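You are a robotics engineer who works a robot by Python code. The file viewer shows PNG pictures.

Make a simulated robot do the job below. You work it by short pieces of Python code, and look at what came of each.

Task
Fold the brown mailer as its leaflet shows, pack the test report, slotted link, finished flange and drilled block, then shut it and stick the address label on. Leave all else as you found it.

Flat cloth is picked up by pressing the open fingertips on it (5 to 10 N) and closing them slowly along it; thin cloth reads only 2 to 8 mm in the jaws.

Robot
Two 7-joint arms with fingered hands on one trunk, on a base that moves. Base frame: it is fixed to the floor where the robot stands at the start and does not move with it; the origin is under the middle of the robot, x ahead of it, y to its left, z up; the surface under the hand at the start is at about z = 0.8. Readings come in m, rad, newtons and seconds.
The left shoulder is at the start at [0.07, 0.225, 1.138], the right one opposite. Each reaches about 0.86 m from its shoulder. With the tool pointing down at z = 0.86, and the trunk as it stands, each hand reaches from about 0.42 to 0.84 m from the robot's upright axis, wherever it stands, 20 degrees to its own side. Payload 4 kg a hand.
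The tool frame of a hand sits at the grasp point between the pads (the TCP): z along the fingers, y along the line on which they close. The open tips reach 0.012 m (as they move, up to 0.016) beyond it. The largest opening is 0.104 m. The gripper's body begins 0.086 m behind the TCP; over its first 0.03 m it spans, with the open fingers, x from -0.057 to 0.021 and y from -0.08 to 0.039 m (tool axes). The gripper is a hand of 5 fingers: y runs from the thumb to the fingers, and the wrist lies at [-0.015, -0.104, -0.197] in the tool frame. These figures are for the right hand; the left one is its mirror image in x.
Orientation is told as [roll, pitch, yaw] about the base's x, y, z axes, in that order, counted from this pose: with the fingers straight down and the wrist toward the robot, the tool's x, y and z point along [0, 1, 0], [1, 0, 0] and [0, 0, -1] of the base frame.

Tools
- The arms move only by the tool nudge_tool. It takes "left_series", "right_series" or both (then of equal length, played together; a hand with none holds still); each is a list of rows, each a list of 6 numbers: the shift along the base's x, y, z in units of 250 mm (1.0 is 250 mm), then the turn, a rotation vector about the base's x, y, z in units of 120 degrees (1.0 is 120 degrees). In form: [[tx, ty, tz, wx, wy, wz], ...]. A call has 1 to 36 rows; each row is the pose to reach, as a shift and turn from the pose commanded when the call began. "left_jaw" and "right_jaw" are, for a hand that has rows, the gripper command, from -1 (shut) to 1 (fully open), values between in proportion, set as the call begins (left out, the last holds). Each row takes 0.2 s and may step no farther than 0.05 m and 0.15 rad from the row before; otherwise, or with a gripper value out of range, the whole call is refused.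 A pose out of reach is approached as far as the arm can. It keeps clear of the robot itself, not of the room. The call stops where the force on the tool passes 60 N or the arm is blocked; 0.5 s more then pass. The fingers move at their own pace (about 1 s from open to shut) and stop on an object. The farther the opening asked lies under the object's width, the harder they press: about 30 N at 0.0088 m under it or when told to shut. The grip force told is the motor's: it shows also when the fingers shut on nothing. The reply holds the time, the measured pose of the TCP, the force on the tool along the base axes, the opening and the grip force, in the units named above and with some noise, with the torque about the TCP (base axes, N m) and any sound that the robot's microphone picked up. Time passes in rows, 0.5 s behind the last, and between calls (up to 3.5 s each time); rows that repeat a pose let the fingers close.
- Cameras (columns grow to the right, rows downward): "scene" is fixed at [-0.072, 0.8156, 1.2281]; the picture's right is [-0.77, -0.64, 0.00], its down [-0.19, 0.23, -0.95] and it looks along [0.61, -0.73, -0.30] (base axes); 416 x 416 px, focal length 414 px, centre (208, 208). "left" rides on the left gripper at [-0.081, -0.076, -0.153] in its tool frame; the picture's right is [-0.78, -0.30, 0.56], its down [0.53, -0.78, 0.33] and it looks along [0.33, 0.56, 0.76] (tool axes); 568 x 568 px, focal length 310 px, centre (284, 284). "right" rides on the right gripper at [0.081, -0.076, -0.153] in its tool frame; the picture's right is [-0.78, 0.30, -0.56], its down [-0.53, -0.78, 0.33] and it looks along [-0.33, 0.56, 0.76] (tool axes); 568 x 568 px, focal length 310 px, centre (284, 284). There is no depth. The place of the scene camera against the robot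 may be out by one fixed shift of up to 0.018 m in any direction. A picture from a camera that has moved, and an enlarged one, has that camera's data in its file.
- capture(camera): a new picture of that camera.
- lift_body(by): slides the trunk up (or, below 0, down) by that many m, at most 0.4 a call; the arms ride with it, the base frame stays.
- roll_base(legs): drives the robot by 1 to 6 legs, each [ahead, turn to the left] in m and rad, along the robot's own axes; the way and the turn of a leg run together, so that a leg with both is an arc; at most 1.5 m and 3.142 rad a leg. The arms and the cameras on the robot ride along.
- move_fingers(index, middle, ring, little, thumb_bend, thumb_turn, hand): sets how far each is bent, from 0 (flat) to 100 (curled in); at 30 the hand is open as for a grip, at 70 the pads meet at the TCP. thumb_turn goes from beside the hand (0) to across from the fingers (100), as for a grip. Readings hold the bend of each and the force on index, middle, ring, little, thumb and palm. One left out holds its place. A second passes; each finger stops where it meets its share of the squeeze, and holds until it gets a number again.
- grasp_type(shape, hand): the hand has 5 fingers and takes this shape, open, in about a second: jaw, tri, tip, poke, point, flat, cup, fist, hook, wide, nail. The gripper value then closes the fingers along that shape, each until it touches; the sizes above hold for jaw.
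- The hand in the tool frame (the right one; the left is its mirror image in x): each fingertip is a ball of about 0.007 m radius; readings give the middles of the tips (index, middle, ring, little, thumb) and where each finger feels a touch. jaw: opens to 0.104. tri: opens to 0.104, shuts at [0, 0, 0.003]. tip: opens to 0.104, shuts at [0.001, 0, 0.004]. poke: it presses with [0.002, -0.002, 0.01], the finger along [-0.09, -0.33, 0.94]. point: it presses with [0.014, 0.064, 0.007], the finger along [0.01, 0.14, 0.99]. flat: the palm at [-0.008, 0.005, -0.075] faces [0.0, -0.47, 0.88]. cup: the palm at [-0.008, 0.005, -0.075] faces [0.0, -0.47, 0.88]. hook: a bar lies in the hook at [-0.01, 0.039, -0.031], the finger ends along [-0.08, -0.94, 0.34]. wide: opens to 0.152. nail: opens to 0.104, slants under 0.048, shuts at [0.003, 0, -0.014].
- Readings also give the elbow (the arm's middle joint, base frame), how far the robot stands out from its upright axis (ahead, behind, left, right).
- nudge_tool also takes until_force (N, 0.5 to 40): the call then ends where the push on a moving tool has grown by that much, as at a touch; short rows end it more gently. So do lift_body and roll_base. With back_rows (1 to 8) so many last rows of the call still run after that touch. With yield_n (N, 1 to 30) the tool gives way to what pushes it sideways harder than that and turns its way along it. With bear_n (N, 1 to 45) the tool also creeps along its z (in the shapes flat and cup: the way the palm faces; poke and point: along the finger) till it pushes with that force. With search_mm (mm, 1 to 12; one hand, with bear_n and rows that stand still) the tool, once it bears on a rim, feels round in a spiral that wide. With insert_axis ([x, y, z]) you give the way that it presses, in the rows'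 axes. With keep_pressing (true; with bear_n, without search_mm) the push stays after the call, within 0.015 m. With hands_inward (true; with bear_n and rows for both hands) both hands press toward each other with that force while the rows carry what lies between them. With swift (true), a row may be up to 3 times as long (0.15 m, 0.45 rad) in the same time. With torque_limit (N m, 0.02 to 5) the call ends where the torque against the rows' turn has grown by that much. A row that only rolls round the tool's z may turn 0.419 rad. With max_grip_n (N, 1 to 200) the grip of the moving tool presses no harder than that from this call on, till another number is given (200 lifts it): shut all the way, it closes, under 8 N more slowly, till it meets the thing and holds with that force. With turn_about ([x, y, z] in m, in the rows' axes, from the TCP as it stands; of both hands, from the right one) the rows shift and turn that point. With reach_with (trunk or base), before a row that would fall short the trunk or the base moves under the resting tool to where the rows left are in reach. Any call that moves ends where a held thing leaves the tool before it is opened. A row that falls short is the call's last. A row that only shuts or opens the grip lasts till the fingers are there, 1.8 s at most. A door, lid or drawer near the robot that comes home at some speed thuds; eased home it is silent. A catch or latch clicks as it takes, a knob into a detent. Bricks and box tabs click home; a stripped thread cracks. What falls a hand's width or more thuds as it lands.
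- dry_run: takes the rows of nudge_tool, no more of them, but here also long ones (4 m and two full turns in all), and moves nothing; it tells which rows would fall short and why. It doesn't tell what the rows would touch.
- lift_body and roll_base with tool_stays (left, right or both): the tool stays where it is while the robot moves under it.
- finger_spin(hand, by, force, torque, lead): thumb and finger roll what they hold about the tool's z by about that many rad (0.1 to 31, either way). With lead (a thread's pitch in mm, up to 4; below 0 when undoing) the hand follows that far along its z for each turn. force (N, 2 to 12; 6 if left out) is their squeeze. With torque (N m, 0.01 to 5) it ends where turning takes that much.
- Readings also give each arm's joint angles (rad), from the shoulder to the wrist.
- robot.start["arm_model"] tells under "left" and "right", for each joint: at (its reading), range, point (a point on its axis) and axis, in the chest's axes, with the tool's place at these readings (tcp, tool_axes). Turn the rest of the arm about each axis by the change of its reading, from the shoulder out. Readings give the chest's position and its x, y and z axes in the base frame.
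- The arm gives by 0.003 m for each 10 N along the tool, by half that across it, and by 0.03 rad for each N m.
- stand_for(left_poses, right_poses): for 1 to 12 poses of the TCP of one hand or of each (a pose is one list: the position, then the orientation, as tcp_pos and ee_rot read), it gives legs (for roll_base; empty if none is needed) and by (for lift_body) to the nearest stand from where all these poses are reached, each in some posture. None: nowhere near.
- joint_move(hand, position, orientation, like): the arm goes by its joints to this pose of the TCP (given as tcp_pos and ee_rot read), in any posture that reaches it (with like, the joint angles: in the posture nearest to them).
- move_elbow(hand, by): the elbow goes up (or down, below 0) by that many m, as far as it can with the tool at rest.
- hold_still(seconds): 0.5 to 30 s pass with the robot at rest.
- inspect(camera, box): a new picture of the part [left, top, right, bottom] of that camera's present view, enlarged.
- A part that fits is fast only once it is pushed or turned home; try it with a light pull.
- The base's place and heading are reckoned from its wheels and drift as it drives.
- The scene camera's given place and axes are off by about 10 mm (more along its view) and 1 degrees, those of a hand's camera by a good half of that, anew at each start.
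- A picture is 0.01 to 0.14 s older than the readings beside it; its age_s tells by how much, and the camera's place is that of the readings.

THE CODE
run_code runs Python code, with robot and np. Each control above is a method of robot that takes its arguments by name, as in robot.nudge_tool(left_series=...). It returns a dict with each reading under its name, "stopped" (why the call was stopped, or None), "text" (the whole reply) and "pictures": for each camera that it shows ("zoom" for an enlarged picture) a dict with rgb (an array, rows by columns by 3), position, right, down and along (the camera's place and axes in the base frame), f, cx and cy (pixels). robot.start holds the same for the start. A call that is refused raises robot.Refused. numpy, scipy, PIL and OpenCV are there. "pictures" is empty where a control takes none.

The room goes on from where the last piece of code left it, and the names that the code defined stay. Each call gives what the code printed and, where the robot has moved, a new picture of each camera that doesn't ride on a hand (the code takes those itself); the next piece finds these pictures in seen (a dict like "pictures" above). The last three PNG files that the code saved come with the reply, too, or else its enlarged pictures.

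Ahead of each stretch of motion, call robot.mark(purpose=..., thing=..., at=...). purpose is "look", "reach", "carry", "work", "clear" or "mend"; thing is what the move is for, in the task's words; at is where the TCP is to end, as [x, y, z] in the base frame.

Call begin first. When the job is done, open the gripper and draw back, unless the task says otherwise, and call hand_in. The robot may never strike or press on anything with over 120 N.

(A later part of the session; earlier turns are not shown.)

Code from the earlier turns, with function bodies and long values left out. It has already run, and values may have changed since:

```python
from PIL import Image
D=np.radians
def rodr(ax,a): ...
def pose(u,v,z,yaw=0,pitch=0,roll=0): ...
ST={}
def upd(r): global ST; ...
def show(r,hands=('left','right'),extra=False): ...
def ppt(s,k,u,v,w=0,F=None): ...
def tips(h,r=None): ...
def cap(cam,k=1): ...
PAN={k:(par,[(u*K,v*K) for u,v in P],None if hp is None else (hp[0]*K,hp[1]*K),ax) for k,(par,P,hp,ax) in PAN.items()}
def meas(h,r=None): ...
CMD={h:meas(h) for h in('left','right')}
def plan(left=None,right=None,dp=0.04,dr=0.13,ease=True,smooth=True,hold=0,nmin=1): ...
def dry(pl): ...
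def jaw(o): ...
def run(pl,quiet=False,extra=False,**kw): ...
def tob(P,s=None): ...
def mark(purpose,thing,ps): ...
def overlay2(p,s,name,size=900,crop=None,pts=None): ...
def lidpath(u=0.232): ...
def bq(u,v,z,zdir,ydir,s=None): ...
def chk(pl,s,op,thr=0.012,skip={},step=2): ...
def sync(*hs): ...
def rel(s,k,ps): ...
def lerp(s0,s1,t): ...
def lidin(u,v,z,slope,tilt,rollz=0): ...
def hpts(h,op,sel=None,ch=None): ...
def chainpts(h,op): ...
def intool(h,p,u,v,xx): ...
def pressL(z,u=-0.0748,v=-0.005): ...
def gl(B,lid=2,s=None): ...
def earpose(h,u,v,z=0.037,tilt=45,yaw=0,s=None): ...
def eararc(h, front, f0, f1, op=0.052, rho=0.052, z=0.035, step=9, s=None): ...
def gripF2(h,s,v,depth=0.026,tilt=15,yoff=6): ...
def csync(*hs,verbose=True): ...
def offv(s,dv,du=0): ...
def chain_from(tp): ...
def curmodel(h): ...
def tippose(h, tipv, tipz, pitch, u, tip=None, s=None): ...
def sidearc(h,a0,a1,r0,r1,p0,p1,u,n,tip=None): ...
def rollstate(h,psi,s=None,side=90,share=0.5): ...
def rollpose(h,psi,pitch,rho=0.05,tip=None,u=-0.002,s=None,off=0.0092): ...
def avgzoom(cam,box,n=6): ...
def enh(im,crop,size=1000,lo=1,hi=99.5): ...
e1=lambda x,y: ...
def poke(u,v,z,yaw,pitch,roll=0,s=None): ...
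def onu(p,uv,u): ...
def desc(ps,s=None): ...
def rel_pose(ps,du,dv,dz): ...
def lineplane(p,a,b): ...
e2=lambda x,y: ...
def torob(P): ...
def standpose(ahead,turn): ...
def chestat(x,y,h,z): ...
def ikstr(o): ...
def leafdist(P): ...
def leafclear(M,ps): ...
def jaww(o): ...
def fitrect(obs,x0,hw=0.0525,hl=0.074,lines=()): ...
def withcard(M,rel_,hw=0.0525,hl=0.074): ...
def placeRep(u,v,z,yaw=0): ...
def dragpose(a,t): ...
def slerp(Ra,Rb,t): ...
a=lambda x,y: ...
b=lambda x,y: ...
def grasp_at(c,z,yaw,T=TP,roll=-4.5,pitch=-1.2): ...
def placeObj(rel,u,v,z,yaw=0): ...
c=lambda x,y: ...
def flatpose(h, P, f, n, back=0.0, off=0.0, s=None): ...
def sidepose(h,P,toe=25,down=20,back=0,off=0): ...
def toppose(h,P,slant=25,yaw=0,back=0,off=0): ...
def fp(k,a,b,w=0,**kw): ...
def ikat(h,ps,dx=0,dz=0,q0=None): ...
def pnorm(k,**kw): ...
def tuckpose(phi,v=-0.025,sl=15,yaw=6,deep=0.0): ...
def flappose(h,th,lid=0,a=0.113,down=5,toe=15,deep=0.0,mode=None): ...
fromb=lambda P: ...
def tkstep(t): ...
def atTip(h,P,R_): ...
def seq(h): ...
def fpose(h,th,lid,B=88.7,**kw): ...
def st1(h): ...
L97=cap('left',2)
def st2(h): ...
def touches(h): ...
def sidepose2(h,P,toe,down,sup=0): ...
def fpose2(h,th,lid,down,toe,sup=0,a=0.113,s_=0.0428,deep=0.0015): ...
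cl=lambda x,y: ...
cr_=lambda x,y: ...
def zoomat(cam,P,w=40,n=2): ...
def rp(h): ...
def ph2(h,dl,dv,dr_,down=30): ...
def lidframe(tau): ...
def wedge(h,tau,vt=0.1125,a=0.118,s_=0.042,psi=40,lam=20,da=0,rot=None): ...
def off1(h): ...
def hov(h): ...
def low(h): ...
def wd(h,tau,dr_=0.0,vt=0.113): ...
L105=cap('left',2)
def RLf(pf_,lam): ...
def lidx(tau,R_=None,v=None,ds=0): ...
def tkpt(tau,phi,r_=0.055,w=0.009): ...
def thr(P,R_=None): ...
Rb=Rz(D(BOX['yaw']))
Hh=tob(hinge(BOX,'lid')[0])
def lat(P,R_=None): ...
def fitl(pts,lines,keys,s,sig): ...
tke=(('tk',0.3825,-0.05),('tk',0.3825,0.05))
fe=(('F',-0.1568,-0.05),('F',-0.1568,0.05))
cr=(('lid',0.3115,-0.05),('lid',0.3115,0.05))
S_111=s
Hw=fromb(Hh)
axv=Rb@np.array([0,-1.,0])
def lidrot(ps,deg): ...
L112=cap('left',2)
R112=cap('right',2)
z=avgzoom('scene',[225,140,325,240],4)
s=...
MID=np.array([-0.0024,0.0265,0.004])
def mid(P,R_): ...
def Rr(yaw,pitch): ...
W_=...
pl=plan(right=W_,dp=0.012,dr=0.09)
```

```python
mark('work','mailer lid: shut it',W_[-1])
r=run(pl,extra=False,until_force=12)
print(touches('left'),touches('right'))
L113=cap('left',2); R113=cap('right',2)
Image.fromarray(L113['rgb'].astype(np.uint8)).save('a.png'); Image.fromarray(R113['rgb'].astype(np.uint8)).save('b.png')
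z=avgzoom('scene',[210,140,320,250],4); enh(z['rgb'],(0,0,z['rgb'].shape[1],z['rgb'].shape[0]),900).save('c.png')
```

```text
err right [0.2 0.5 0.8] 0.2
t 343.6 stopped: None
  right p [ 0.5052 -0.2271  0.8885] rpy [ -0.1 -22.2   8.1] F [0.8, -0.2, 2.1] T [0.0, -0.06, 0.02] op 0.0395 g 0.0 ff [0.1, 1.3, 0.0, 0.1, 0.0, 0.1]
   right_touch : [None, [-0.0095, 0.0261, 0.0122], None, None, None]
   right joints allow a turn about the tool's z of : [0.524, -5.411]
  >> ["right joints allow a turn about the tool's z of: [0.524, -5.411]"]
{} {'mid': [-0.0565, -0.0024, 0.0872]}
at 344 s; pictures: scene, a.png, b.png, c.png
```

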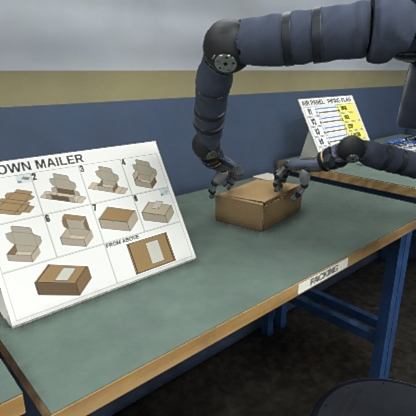

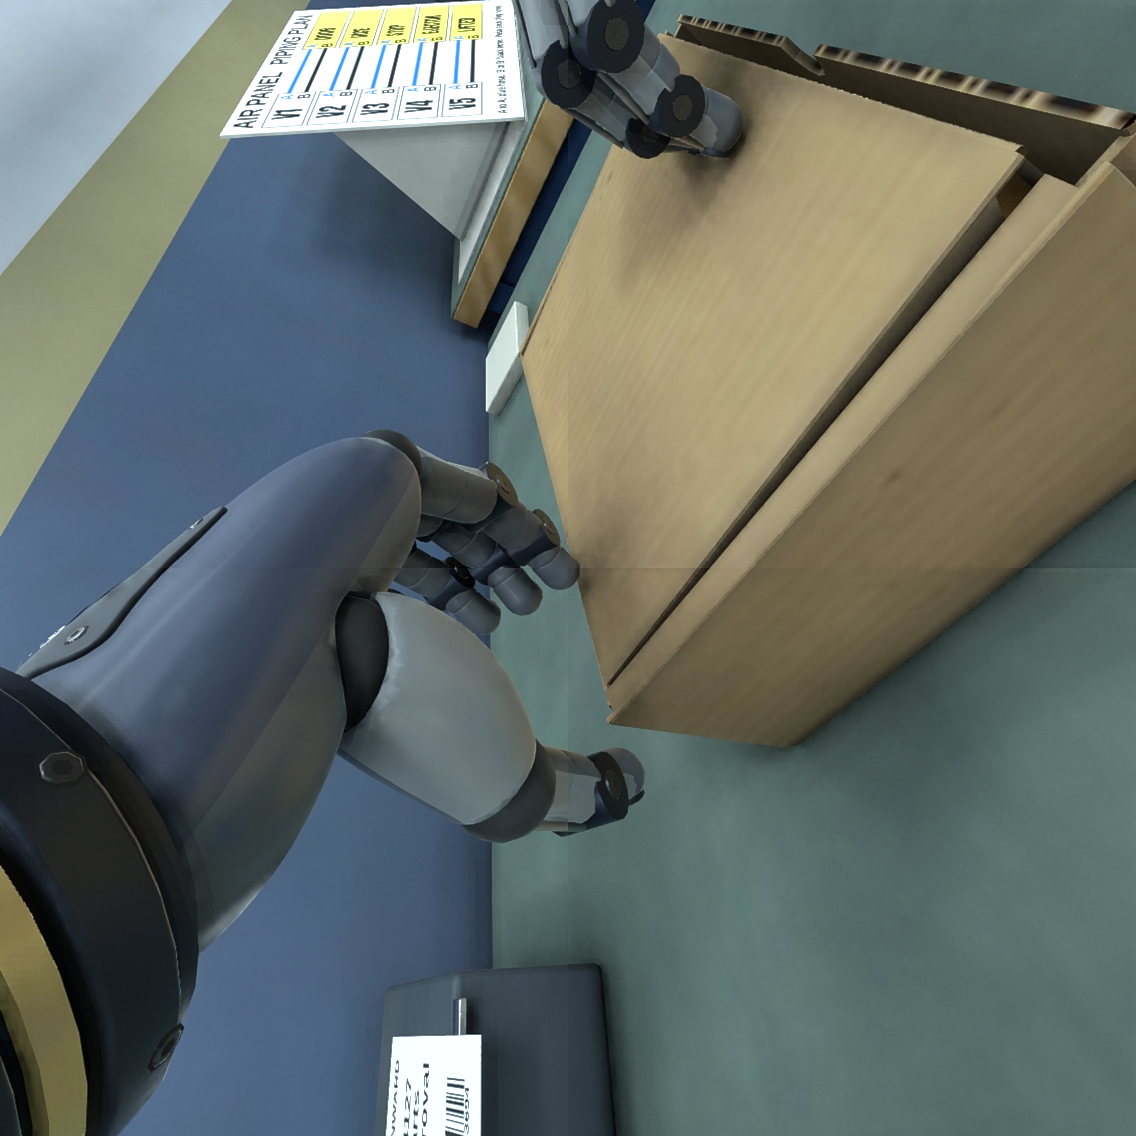

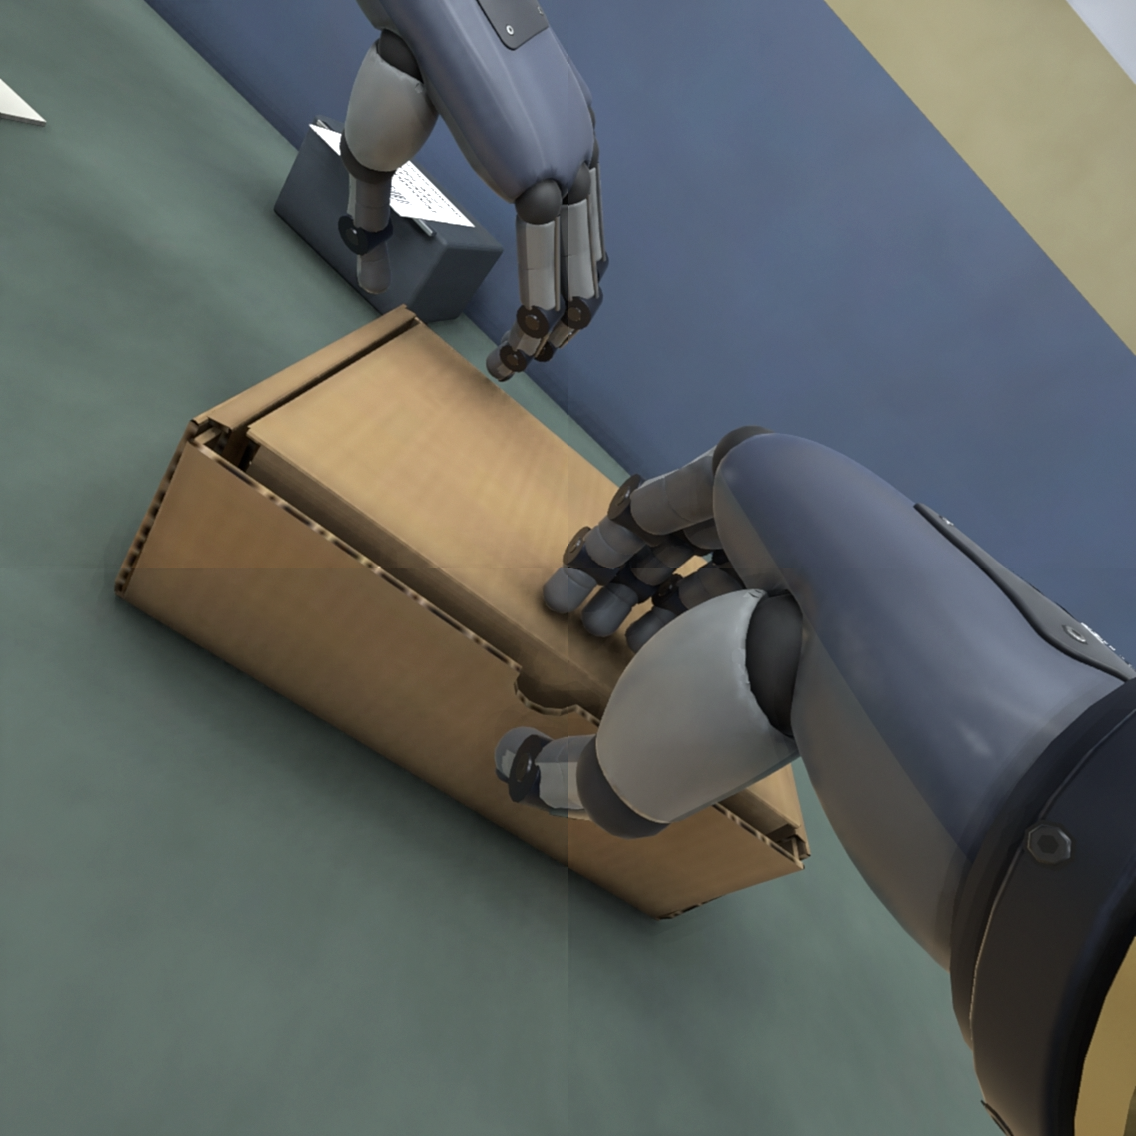

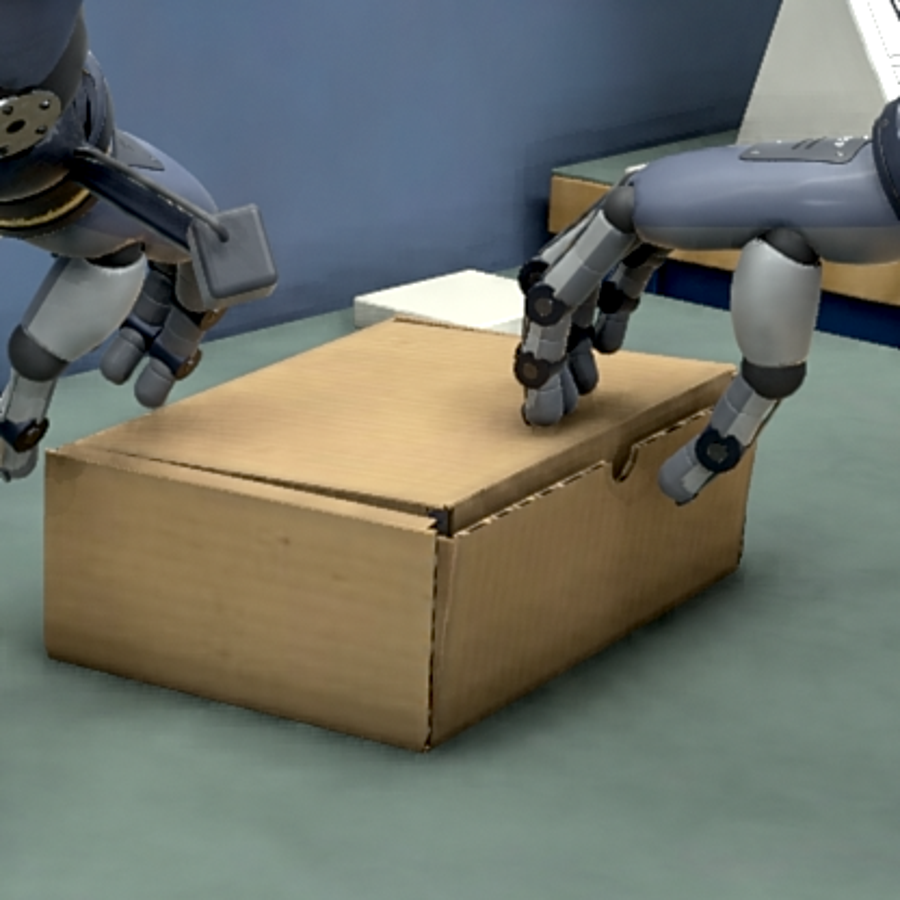

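```python
p0,R0_=CMD['right']
W_=[(p0+np.array([0,0,-dz]),R0_) for dz in(0.003,0.006,0.008,0.010,0.012,0.014,0.016)]
mark('work','mailer lid: press it shut',W_[-1])
r=run({'right':W_},until_force=6)
print(touches('left'),touches('right'))
L114=cap('left',2); R114=cap('right',2)
Image.fromarray(L114['rgb'].astype(np.uint8)).save('a.png'); Image.fromarray(R114['rgb'].astype(np.uint8)).save('b.png')
z=avgzoom('scene',[210,140,320,250],4); enh(z['rgb'],(0,0,z['rgb'].shape[1],z['rgb'].shape[0]),900).save('c.png')
```

```text
resync right 0.007 0.004
t 345.4 stopped: stopped in row 6 (right hand): the force on the tool changed by as much as was asked; the commanded pose now lies on the row's line, as far along as the tool got
  right p [ 0.5054 -0.2281  0.8787] rpy [ -0.1 -22.2   8.1] F [-1.7, 0.2, 3.3] T [-0.02, -0.05, 0.0] op 0.0402 g 0.0 ff [0.0, 2.9, 0.0, 0.1, 0.1, 0.0]
   right_touch : [None, [-0.0096, 0.0251, 0.0121], None, None, None]
   right joints allow a turn about the tool's z of : [0.524, -5.411]
  >> ["right joints allow a turn about the tool's z of: [0.524, -5.411]", "stopped in row 6 (right hand): the force on the tool changed by as much as was asked; the commanded pose now lies on the row's line, as far along as the tool got"]
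{} {'mid': [-0.0573, -0.0036, 0.0771]}
at 345 s; pictures: scene, a.png, b.png, c.png
```

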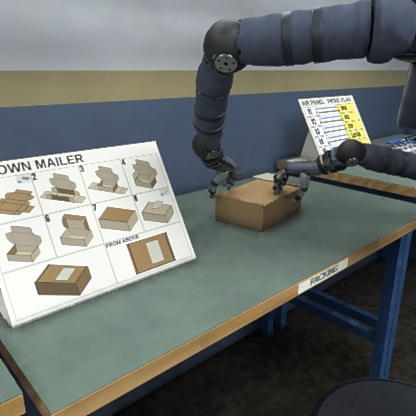

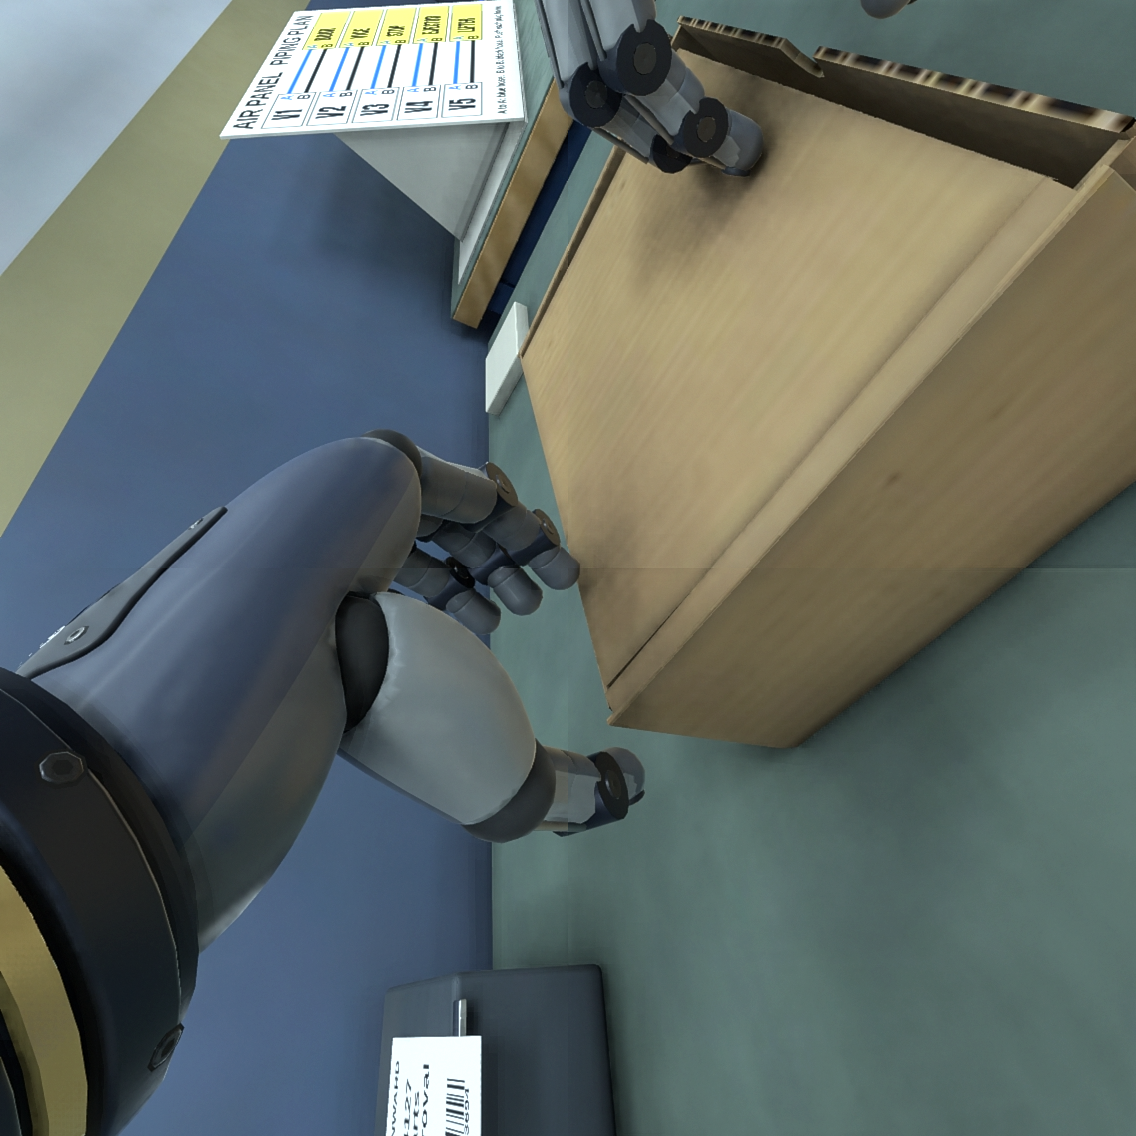

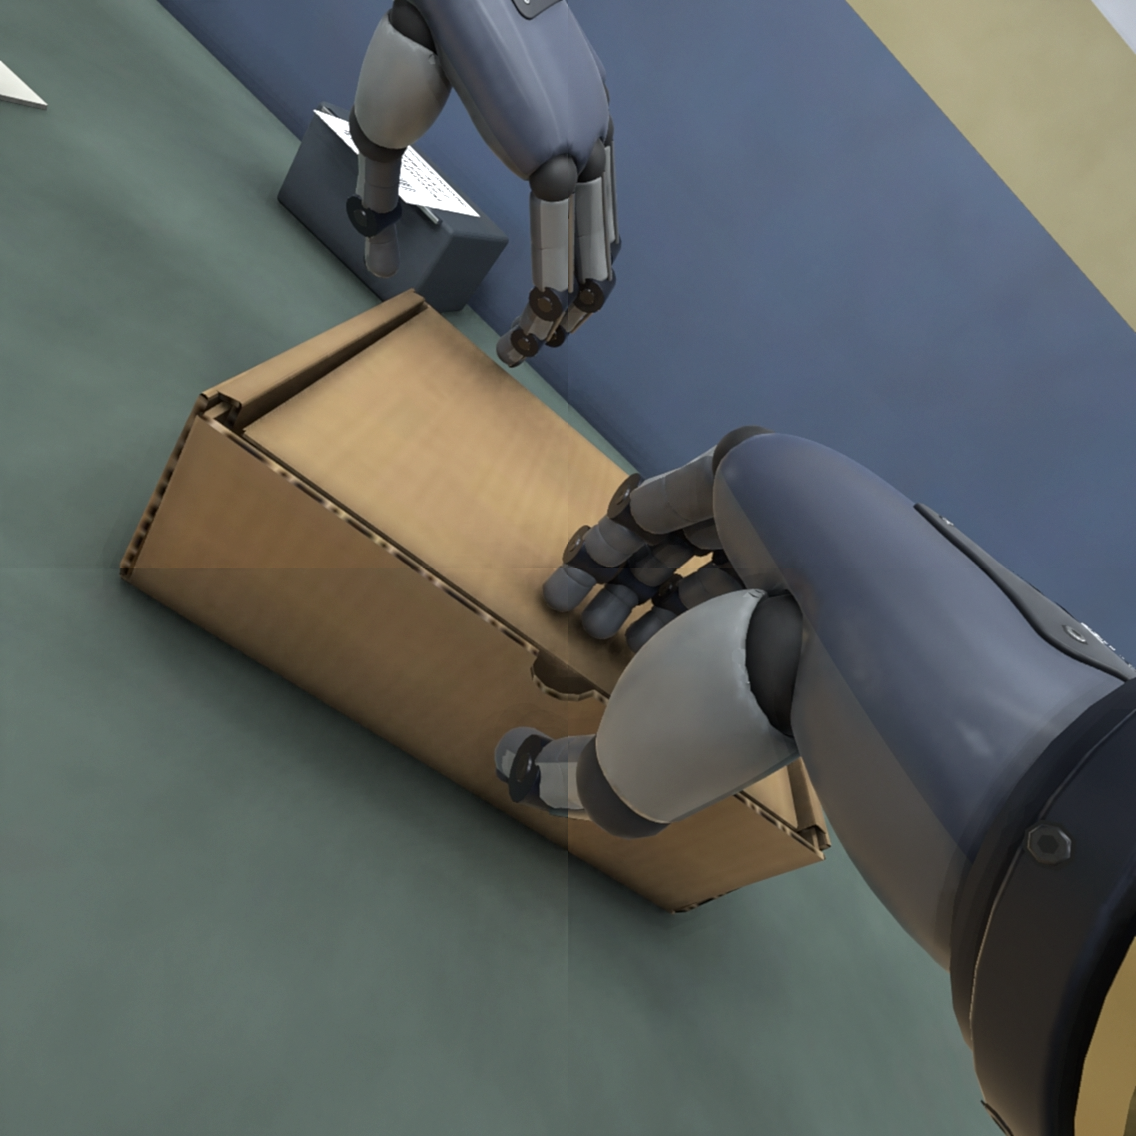

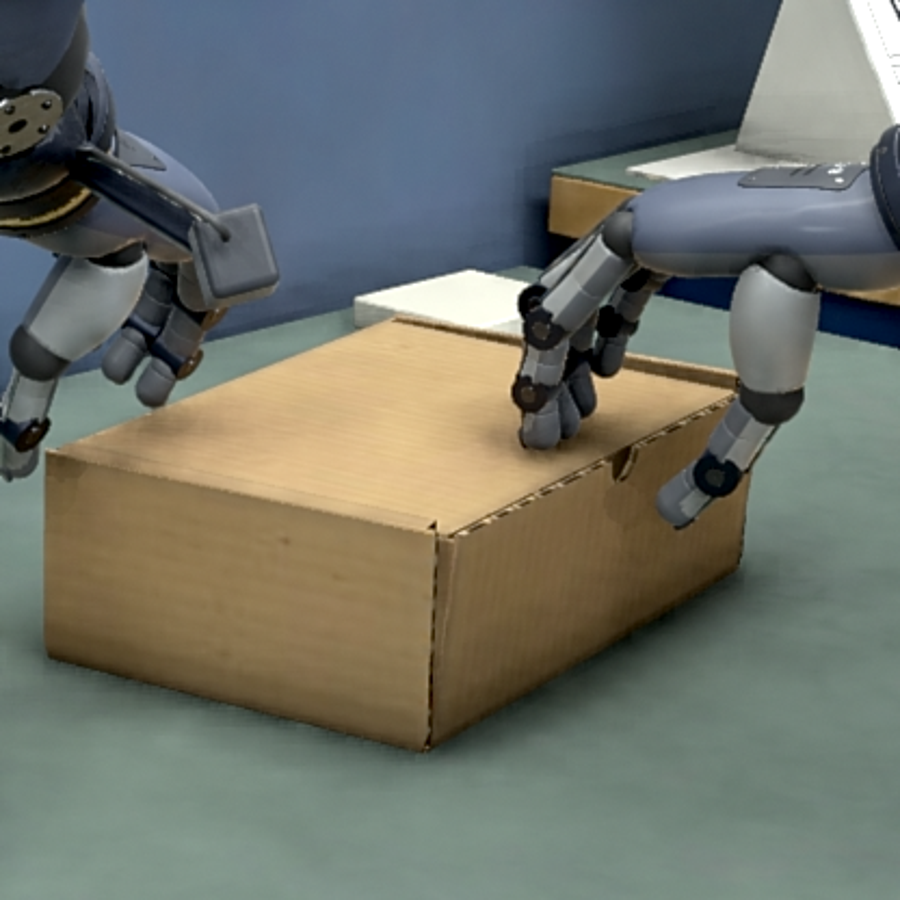

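```python
s.update(lid=90,tk=88,F=84)
fb=(('base',-0.0788,-0.05),('base',-0.0788,0.05))
s=fitl([(R114,('F',-0.0788,0.1204),(127,575)),(R114,('F',-0.1568,0.1204),(200,413)),(R114,('F',-0.0788,-0.1204),(675,911)),(R114,('F',-0.1568,-0.1204),(823,857)),(L114,('F',-0.1568,-0.1204),(681,20)),(R114,('lid',0.3115,0.1127),(246,430))],
 [(L114,fe,(900,70)),(L114,fe,(1080,113)),(L114,cr,(900,122)),(L114,cr,(1030,172)),(R114,cr,(560,657))],
 ['x','y','yaw','F','lid','B'],s,dict(x=.003,y=.003,yaw=1,F=5,lid=5,B=2))
print('wall',tob(ppt(s,'F',-0.1568,0)).round(4),'crease',tob(ppt(s,'lid',0.3115,0)).round(4))
print([tob(t).round(4).tolist() for t in tips('right')])
overlay2(L114,s,'a.png',1100); overlay2(R114,s,'b.png',1100)
print(PAN['eFL'],PAN['sL'],PAN['pL'],PAN['iL'])
```

```text
{'x': 0.5901, 'y': -0.2241, 'yaw': 3.5, 'F': 85.3, 'lid': 90.4, 'B': 90.7} res mm [ 1.4  1.8  0.5  0.3 -3.3 -0.5 -0.2 -0.3 -0.9 -1.6 -0.5 -0.2 -0.  -0.1 -0.2  0.3 -0.1]
wall [-0.0862  0.0025  0.0788] crease [-0.0778  0.0026  0.0762]
[[-0.0603, 0.0119, 0.0851], [-0.0596, -0.0052, 0.0852], [-0.058, -0.0219, 0.0897], [-0.0607, -0.037, 0.1016], [-0.1104, 0.0011, 0.0655]]
('F', [(-0.0815248, 0.1196768), (-0.0815248, 0.1904588), (-0.0855408, 0.1944748), (-0.13895359999999998, 0.1944748), (-0.15150360000000002, 0.1699772), (-0.1550176, 0.1196768)], (0.0, 0.1196768), (1, 0, 0)) ('base', [(-0.0801192, 0.121986), (-0.0801192, 0.201302), (0.0801192, 0.201302), (0.0801192, 0.121986)], (0.0, 0.121986), (1, 0, 0)) ('sL', [(-0.075802, 0.201302), (-0.075802, 0.20802879999999999), (0.075802, 0.20802879999999999), (0.075802, 0.201302)], (0.0, 0.201302), (1, 0, 0)) ('pL', [(-0.075802, 0.20802879999999999), (-0.07319160000000001, 0.2839312), (-0.057228, 0.2839312), (-0.05522, 0.2868428), (-0.028112, 0.2868428), (-0.026104, 0.2839312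), (0.026104, 0.2839312), (0.028112, 0.2868428), (0.05522, 0.2868428), (0.057228, 0.2839312), (0.07319160000000001, 0.2839312), (0.075802, 0.20802879999999999)], (0.0, 0.20802879999999999), (1, 0, 0))
at 345 s; pictures: a.png, b.png
```

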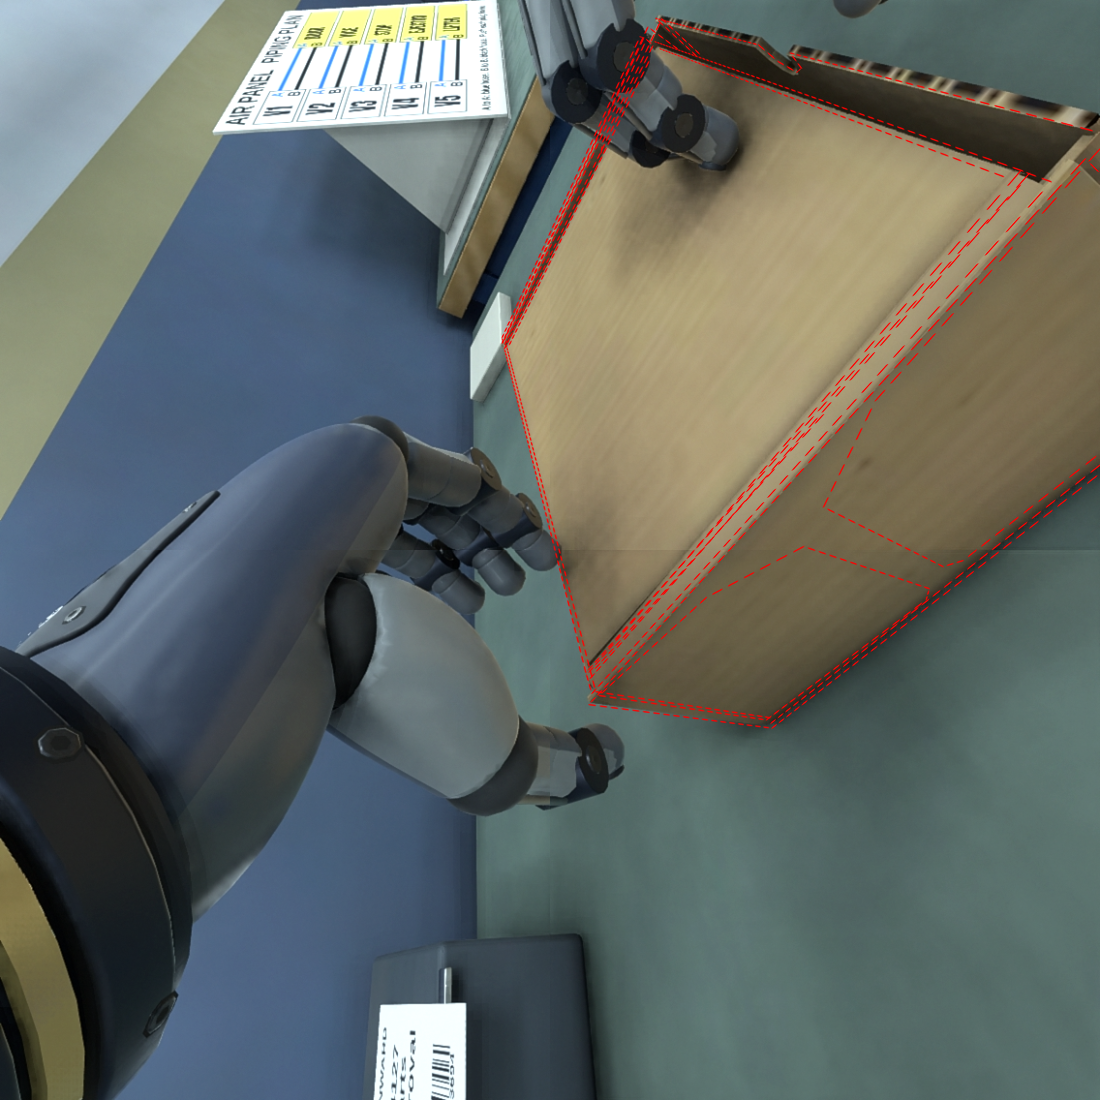

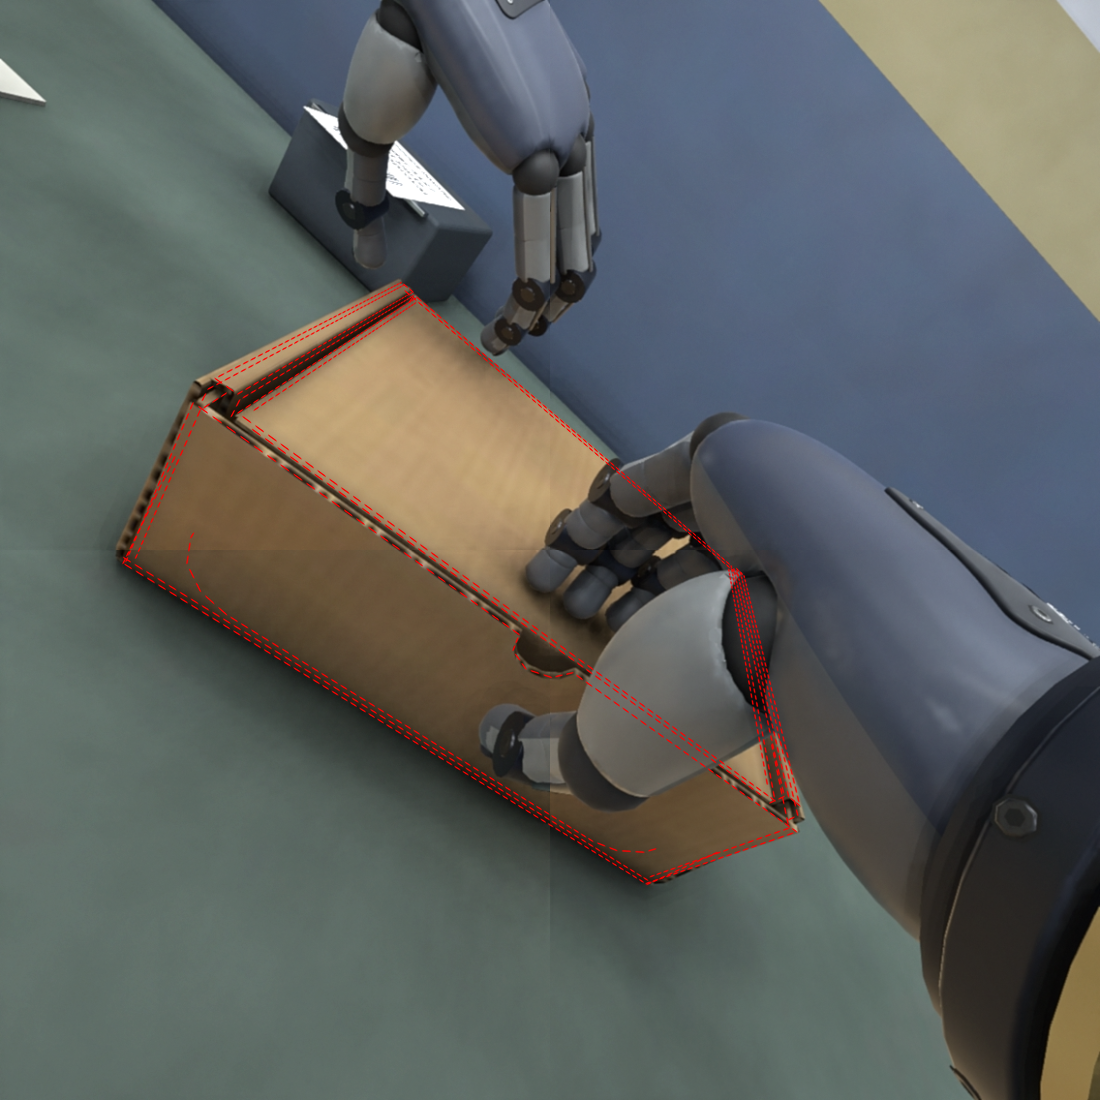

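```python
p0,R0_=CMD['right']; c=p0+R0_@np.array([-0.0109,0.0264,0.0042]); print(tob(c),tob(meas('right')[0]+meas('right')[1]@np.array([-0.0109,0.0264,0.0042])))
R1_=Rr(8,42); ps=(c+np.array([0,0,-0.0008])-R1_@np.array([-0.0109,0.0264,0.0042]),R1_)
W_=[]
for a in np.linspace(0,1,5)[1:]:
    Rk=Rr(8,22+20*a); W_.append((c+np.array([0,0,-0.0008*a])-Rk@np.array([-0.0109,0.0264,0.0042]),Rk))
dry({'right':W_})
mark('work','mailer: press the front wall upright',W_[-1])
r=run({'right':W_})
print([tob(t).round(4).tolist() for t in tips('right')],touches('right'))
```

```text
[-0.059  -0.005   0.0849] [-0.059  -0.005   0.0849]
every row is in reach
right fingertips at the last pose, as now bent (base frame): [[0.531, -0.218, 0.884], [0.532, -0.235, 0.883], [0.534, -0.252, 0.888], [0.529, -0.268, 0.897], [0.49, -0.23, 0.848]]
  err right [0.7 0.1 0.4] 0.2
t 346.7 stopped: None
  right p [ 0.5097 -0.2275  0.8699] rpy [ -0.2 -41.9   8.1] F [-0.1, 0.3, 0.3] T [0.02, 0.0, 0.02] op 0.04 g 0.0 ff [0.0, 0.5, 0.1, 0.0, 0.1, 0.0]
   right_touch : [None, [-0.0138, 0.026, 0.0121], None, None, None]
   right joints allow a turn about the tool's z of : [0.698, -5.585]
  >> ["right joints allow a turn about the tool's z of: [0.698, -5.585]"]
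[[-0.0596, 0.012, 0.0847], [-0.0581, -0.0047, 0.0847], [-0.0589, -0.0219, 0.0889], [-0.0652, -0.0374, 0.0988], [-0.1001, 0.0019, 0.0491]] {'mid': [-0.053, -0.0074, 0.0784]}
at 347 s; pictures: scene
```

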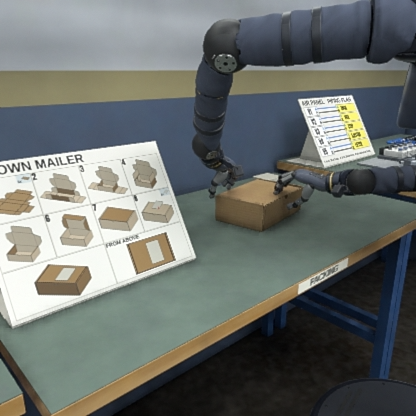

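```python
r=upd(robot.move_fingers(index=57,middle=57.5,thumb_bend=66.5,hand='right')); show(r,('right',),False)
print([tob(t).round(4).tolist() for t in tips('right')],touches('right'))
L115=cap('left',2); R115=cap('right',2)
Image.fromarray(L115['rgb'].astype(np.uint8)).save('a.png'); Image.fromarray(R115['rgb'].astype(np.uint8)).save('b.png')
```

```text
t 347.8 stopped: None
  right p [ 0.5083 -0.2274  0.8712] rpy [ -0.3 -42.1   8.2] F [-1.9, 0.3, 3.9] T [-0.09, -0.14, 0.07] op 0.0194 g 6.0 ff [0.0, 6.9, 0.0, 0.0, 4.6, 0.0]
   right_touch : [None, [-0.0133, 0.0222, 0.012], None, None, [0.0005, -0.0056, 0.0056]]
[[-0.0625, 0.0117, 0.085], [-0.0616, -0.005, 0.0847], [-0.0603, -0.0217, 0.0903], [-0.0667, -0.0372, 0.1002], [-0.0876, 0.0058, 0.0639]] {'mid': [-0.0574, -0.007, 0.0773], 'thumb': [-0.0833, 0.0047, 0.0634]}
at 348 s; pictures: scene, a.png, b.png
```

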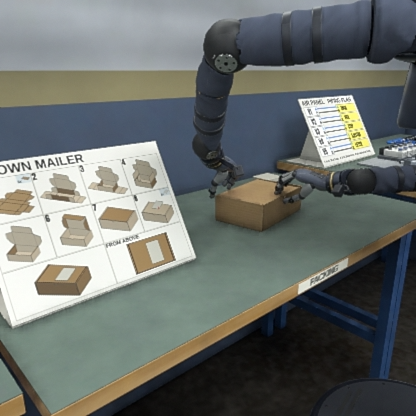

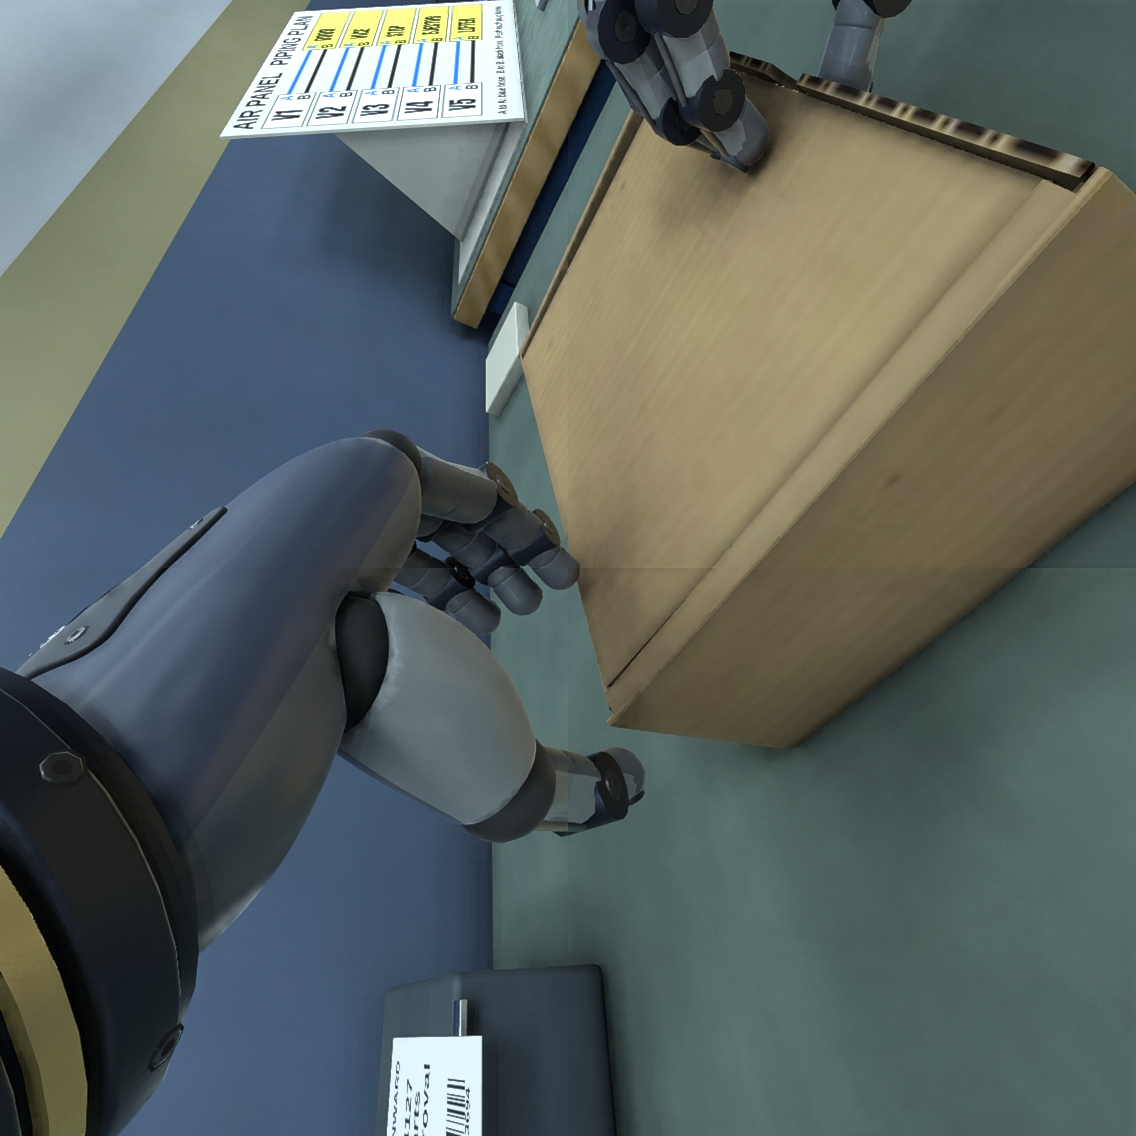

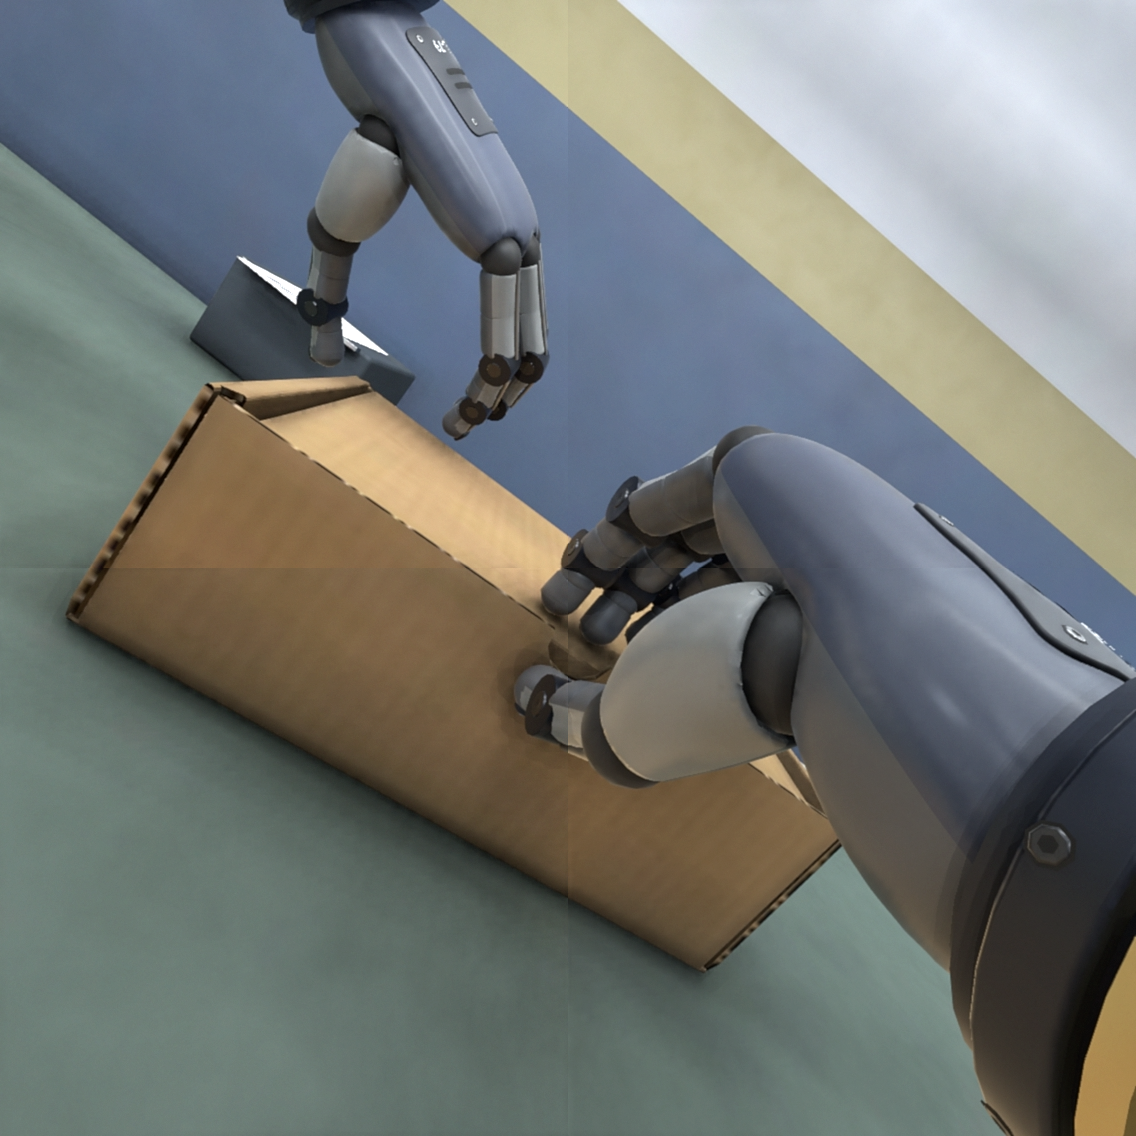

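```python
def crop(p,c,size=900):
    return Image.fromarray(p['rgb'].astype(np.uint8)).crop(c).resize((size,int(size*(c[3]-c[1])/(c[2]-c[0]))),Image.BICUBIC)
crop(L97,(120,170,440,490),960).save('a.png'); crop(L105,(220,790,540,1110),960).save('b.png'); crop(R113,(250,80,570,400),960).save('c.png')
for n in('L97','L98','L99','L105','L115','R113'): print(n,globals()[n]['position'].round(3))
```

```text
L97 [0.432 0.034 1.098]
L98 [0.39  0.001 1.087]
L99 [ 0.395 -0.013  1.106]
L105 [ 0.396 -0.065  1.034]
L115 [ 0.524 -0.01   0.983]
R113 [ 0.362 -0.168  1.   ]
at 348 s; pictures: a.png, b.png, c.png
```

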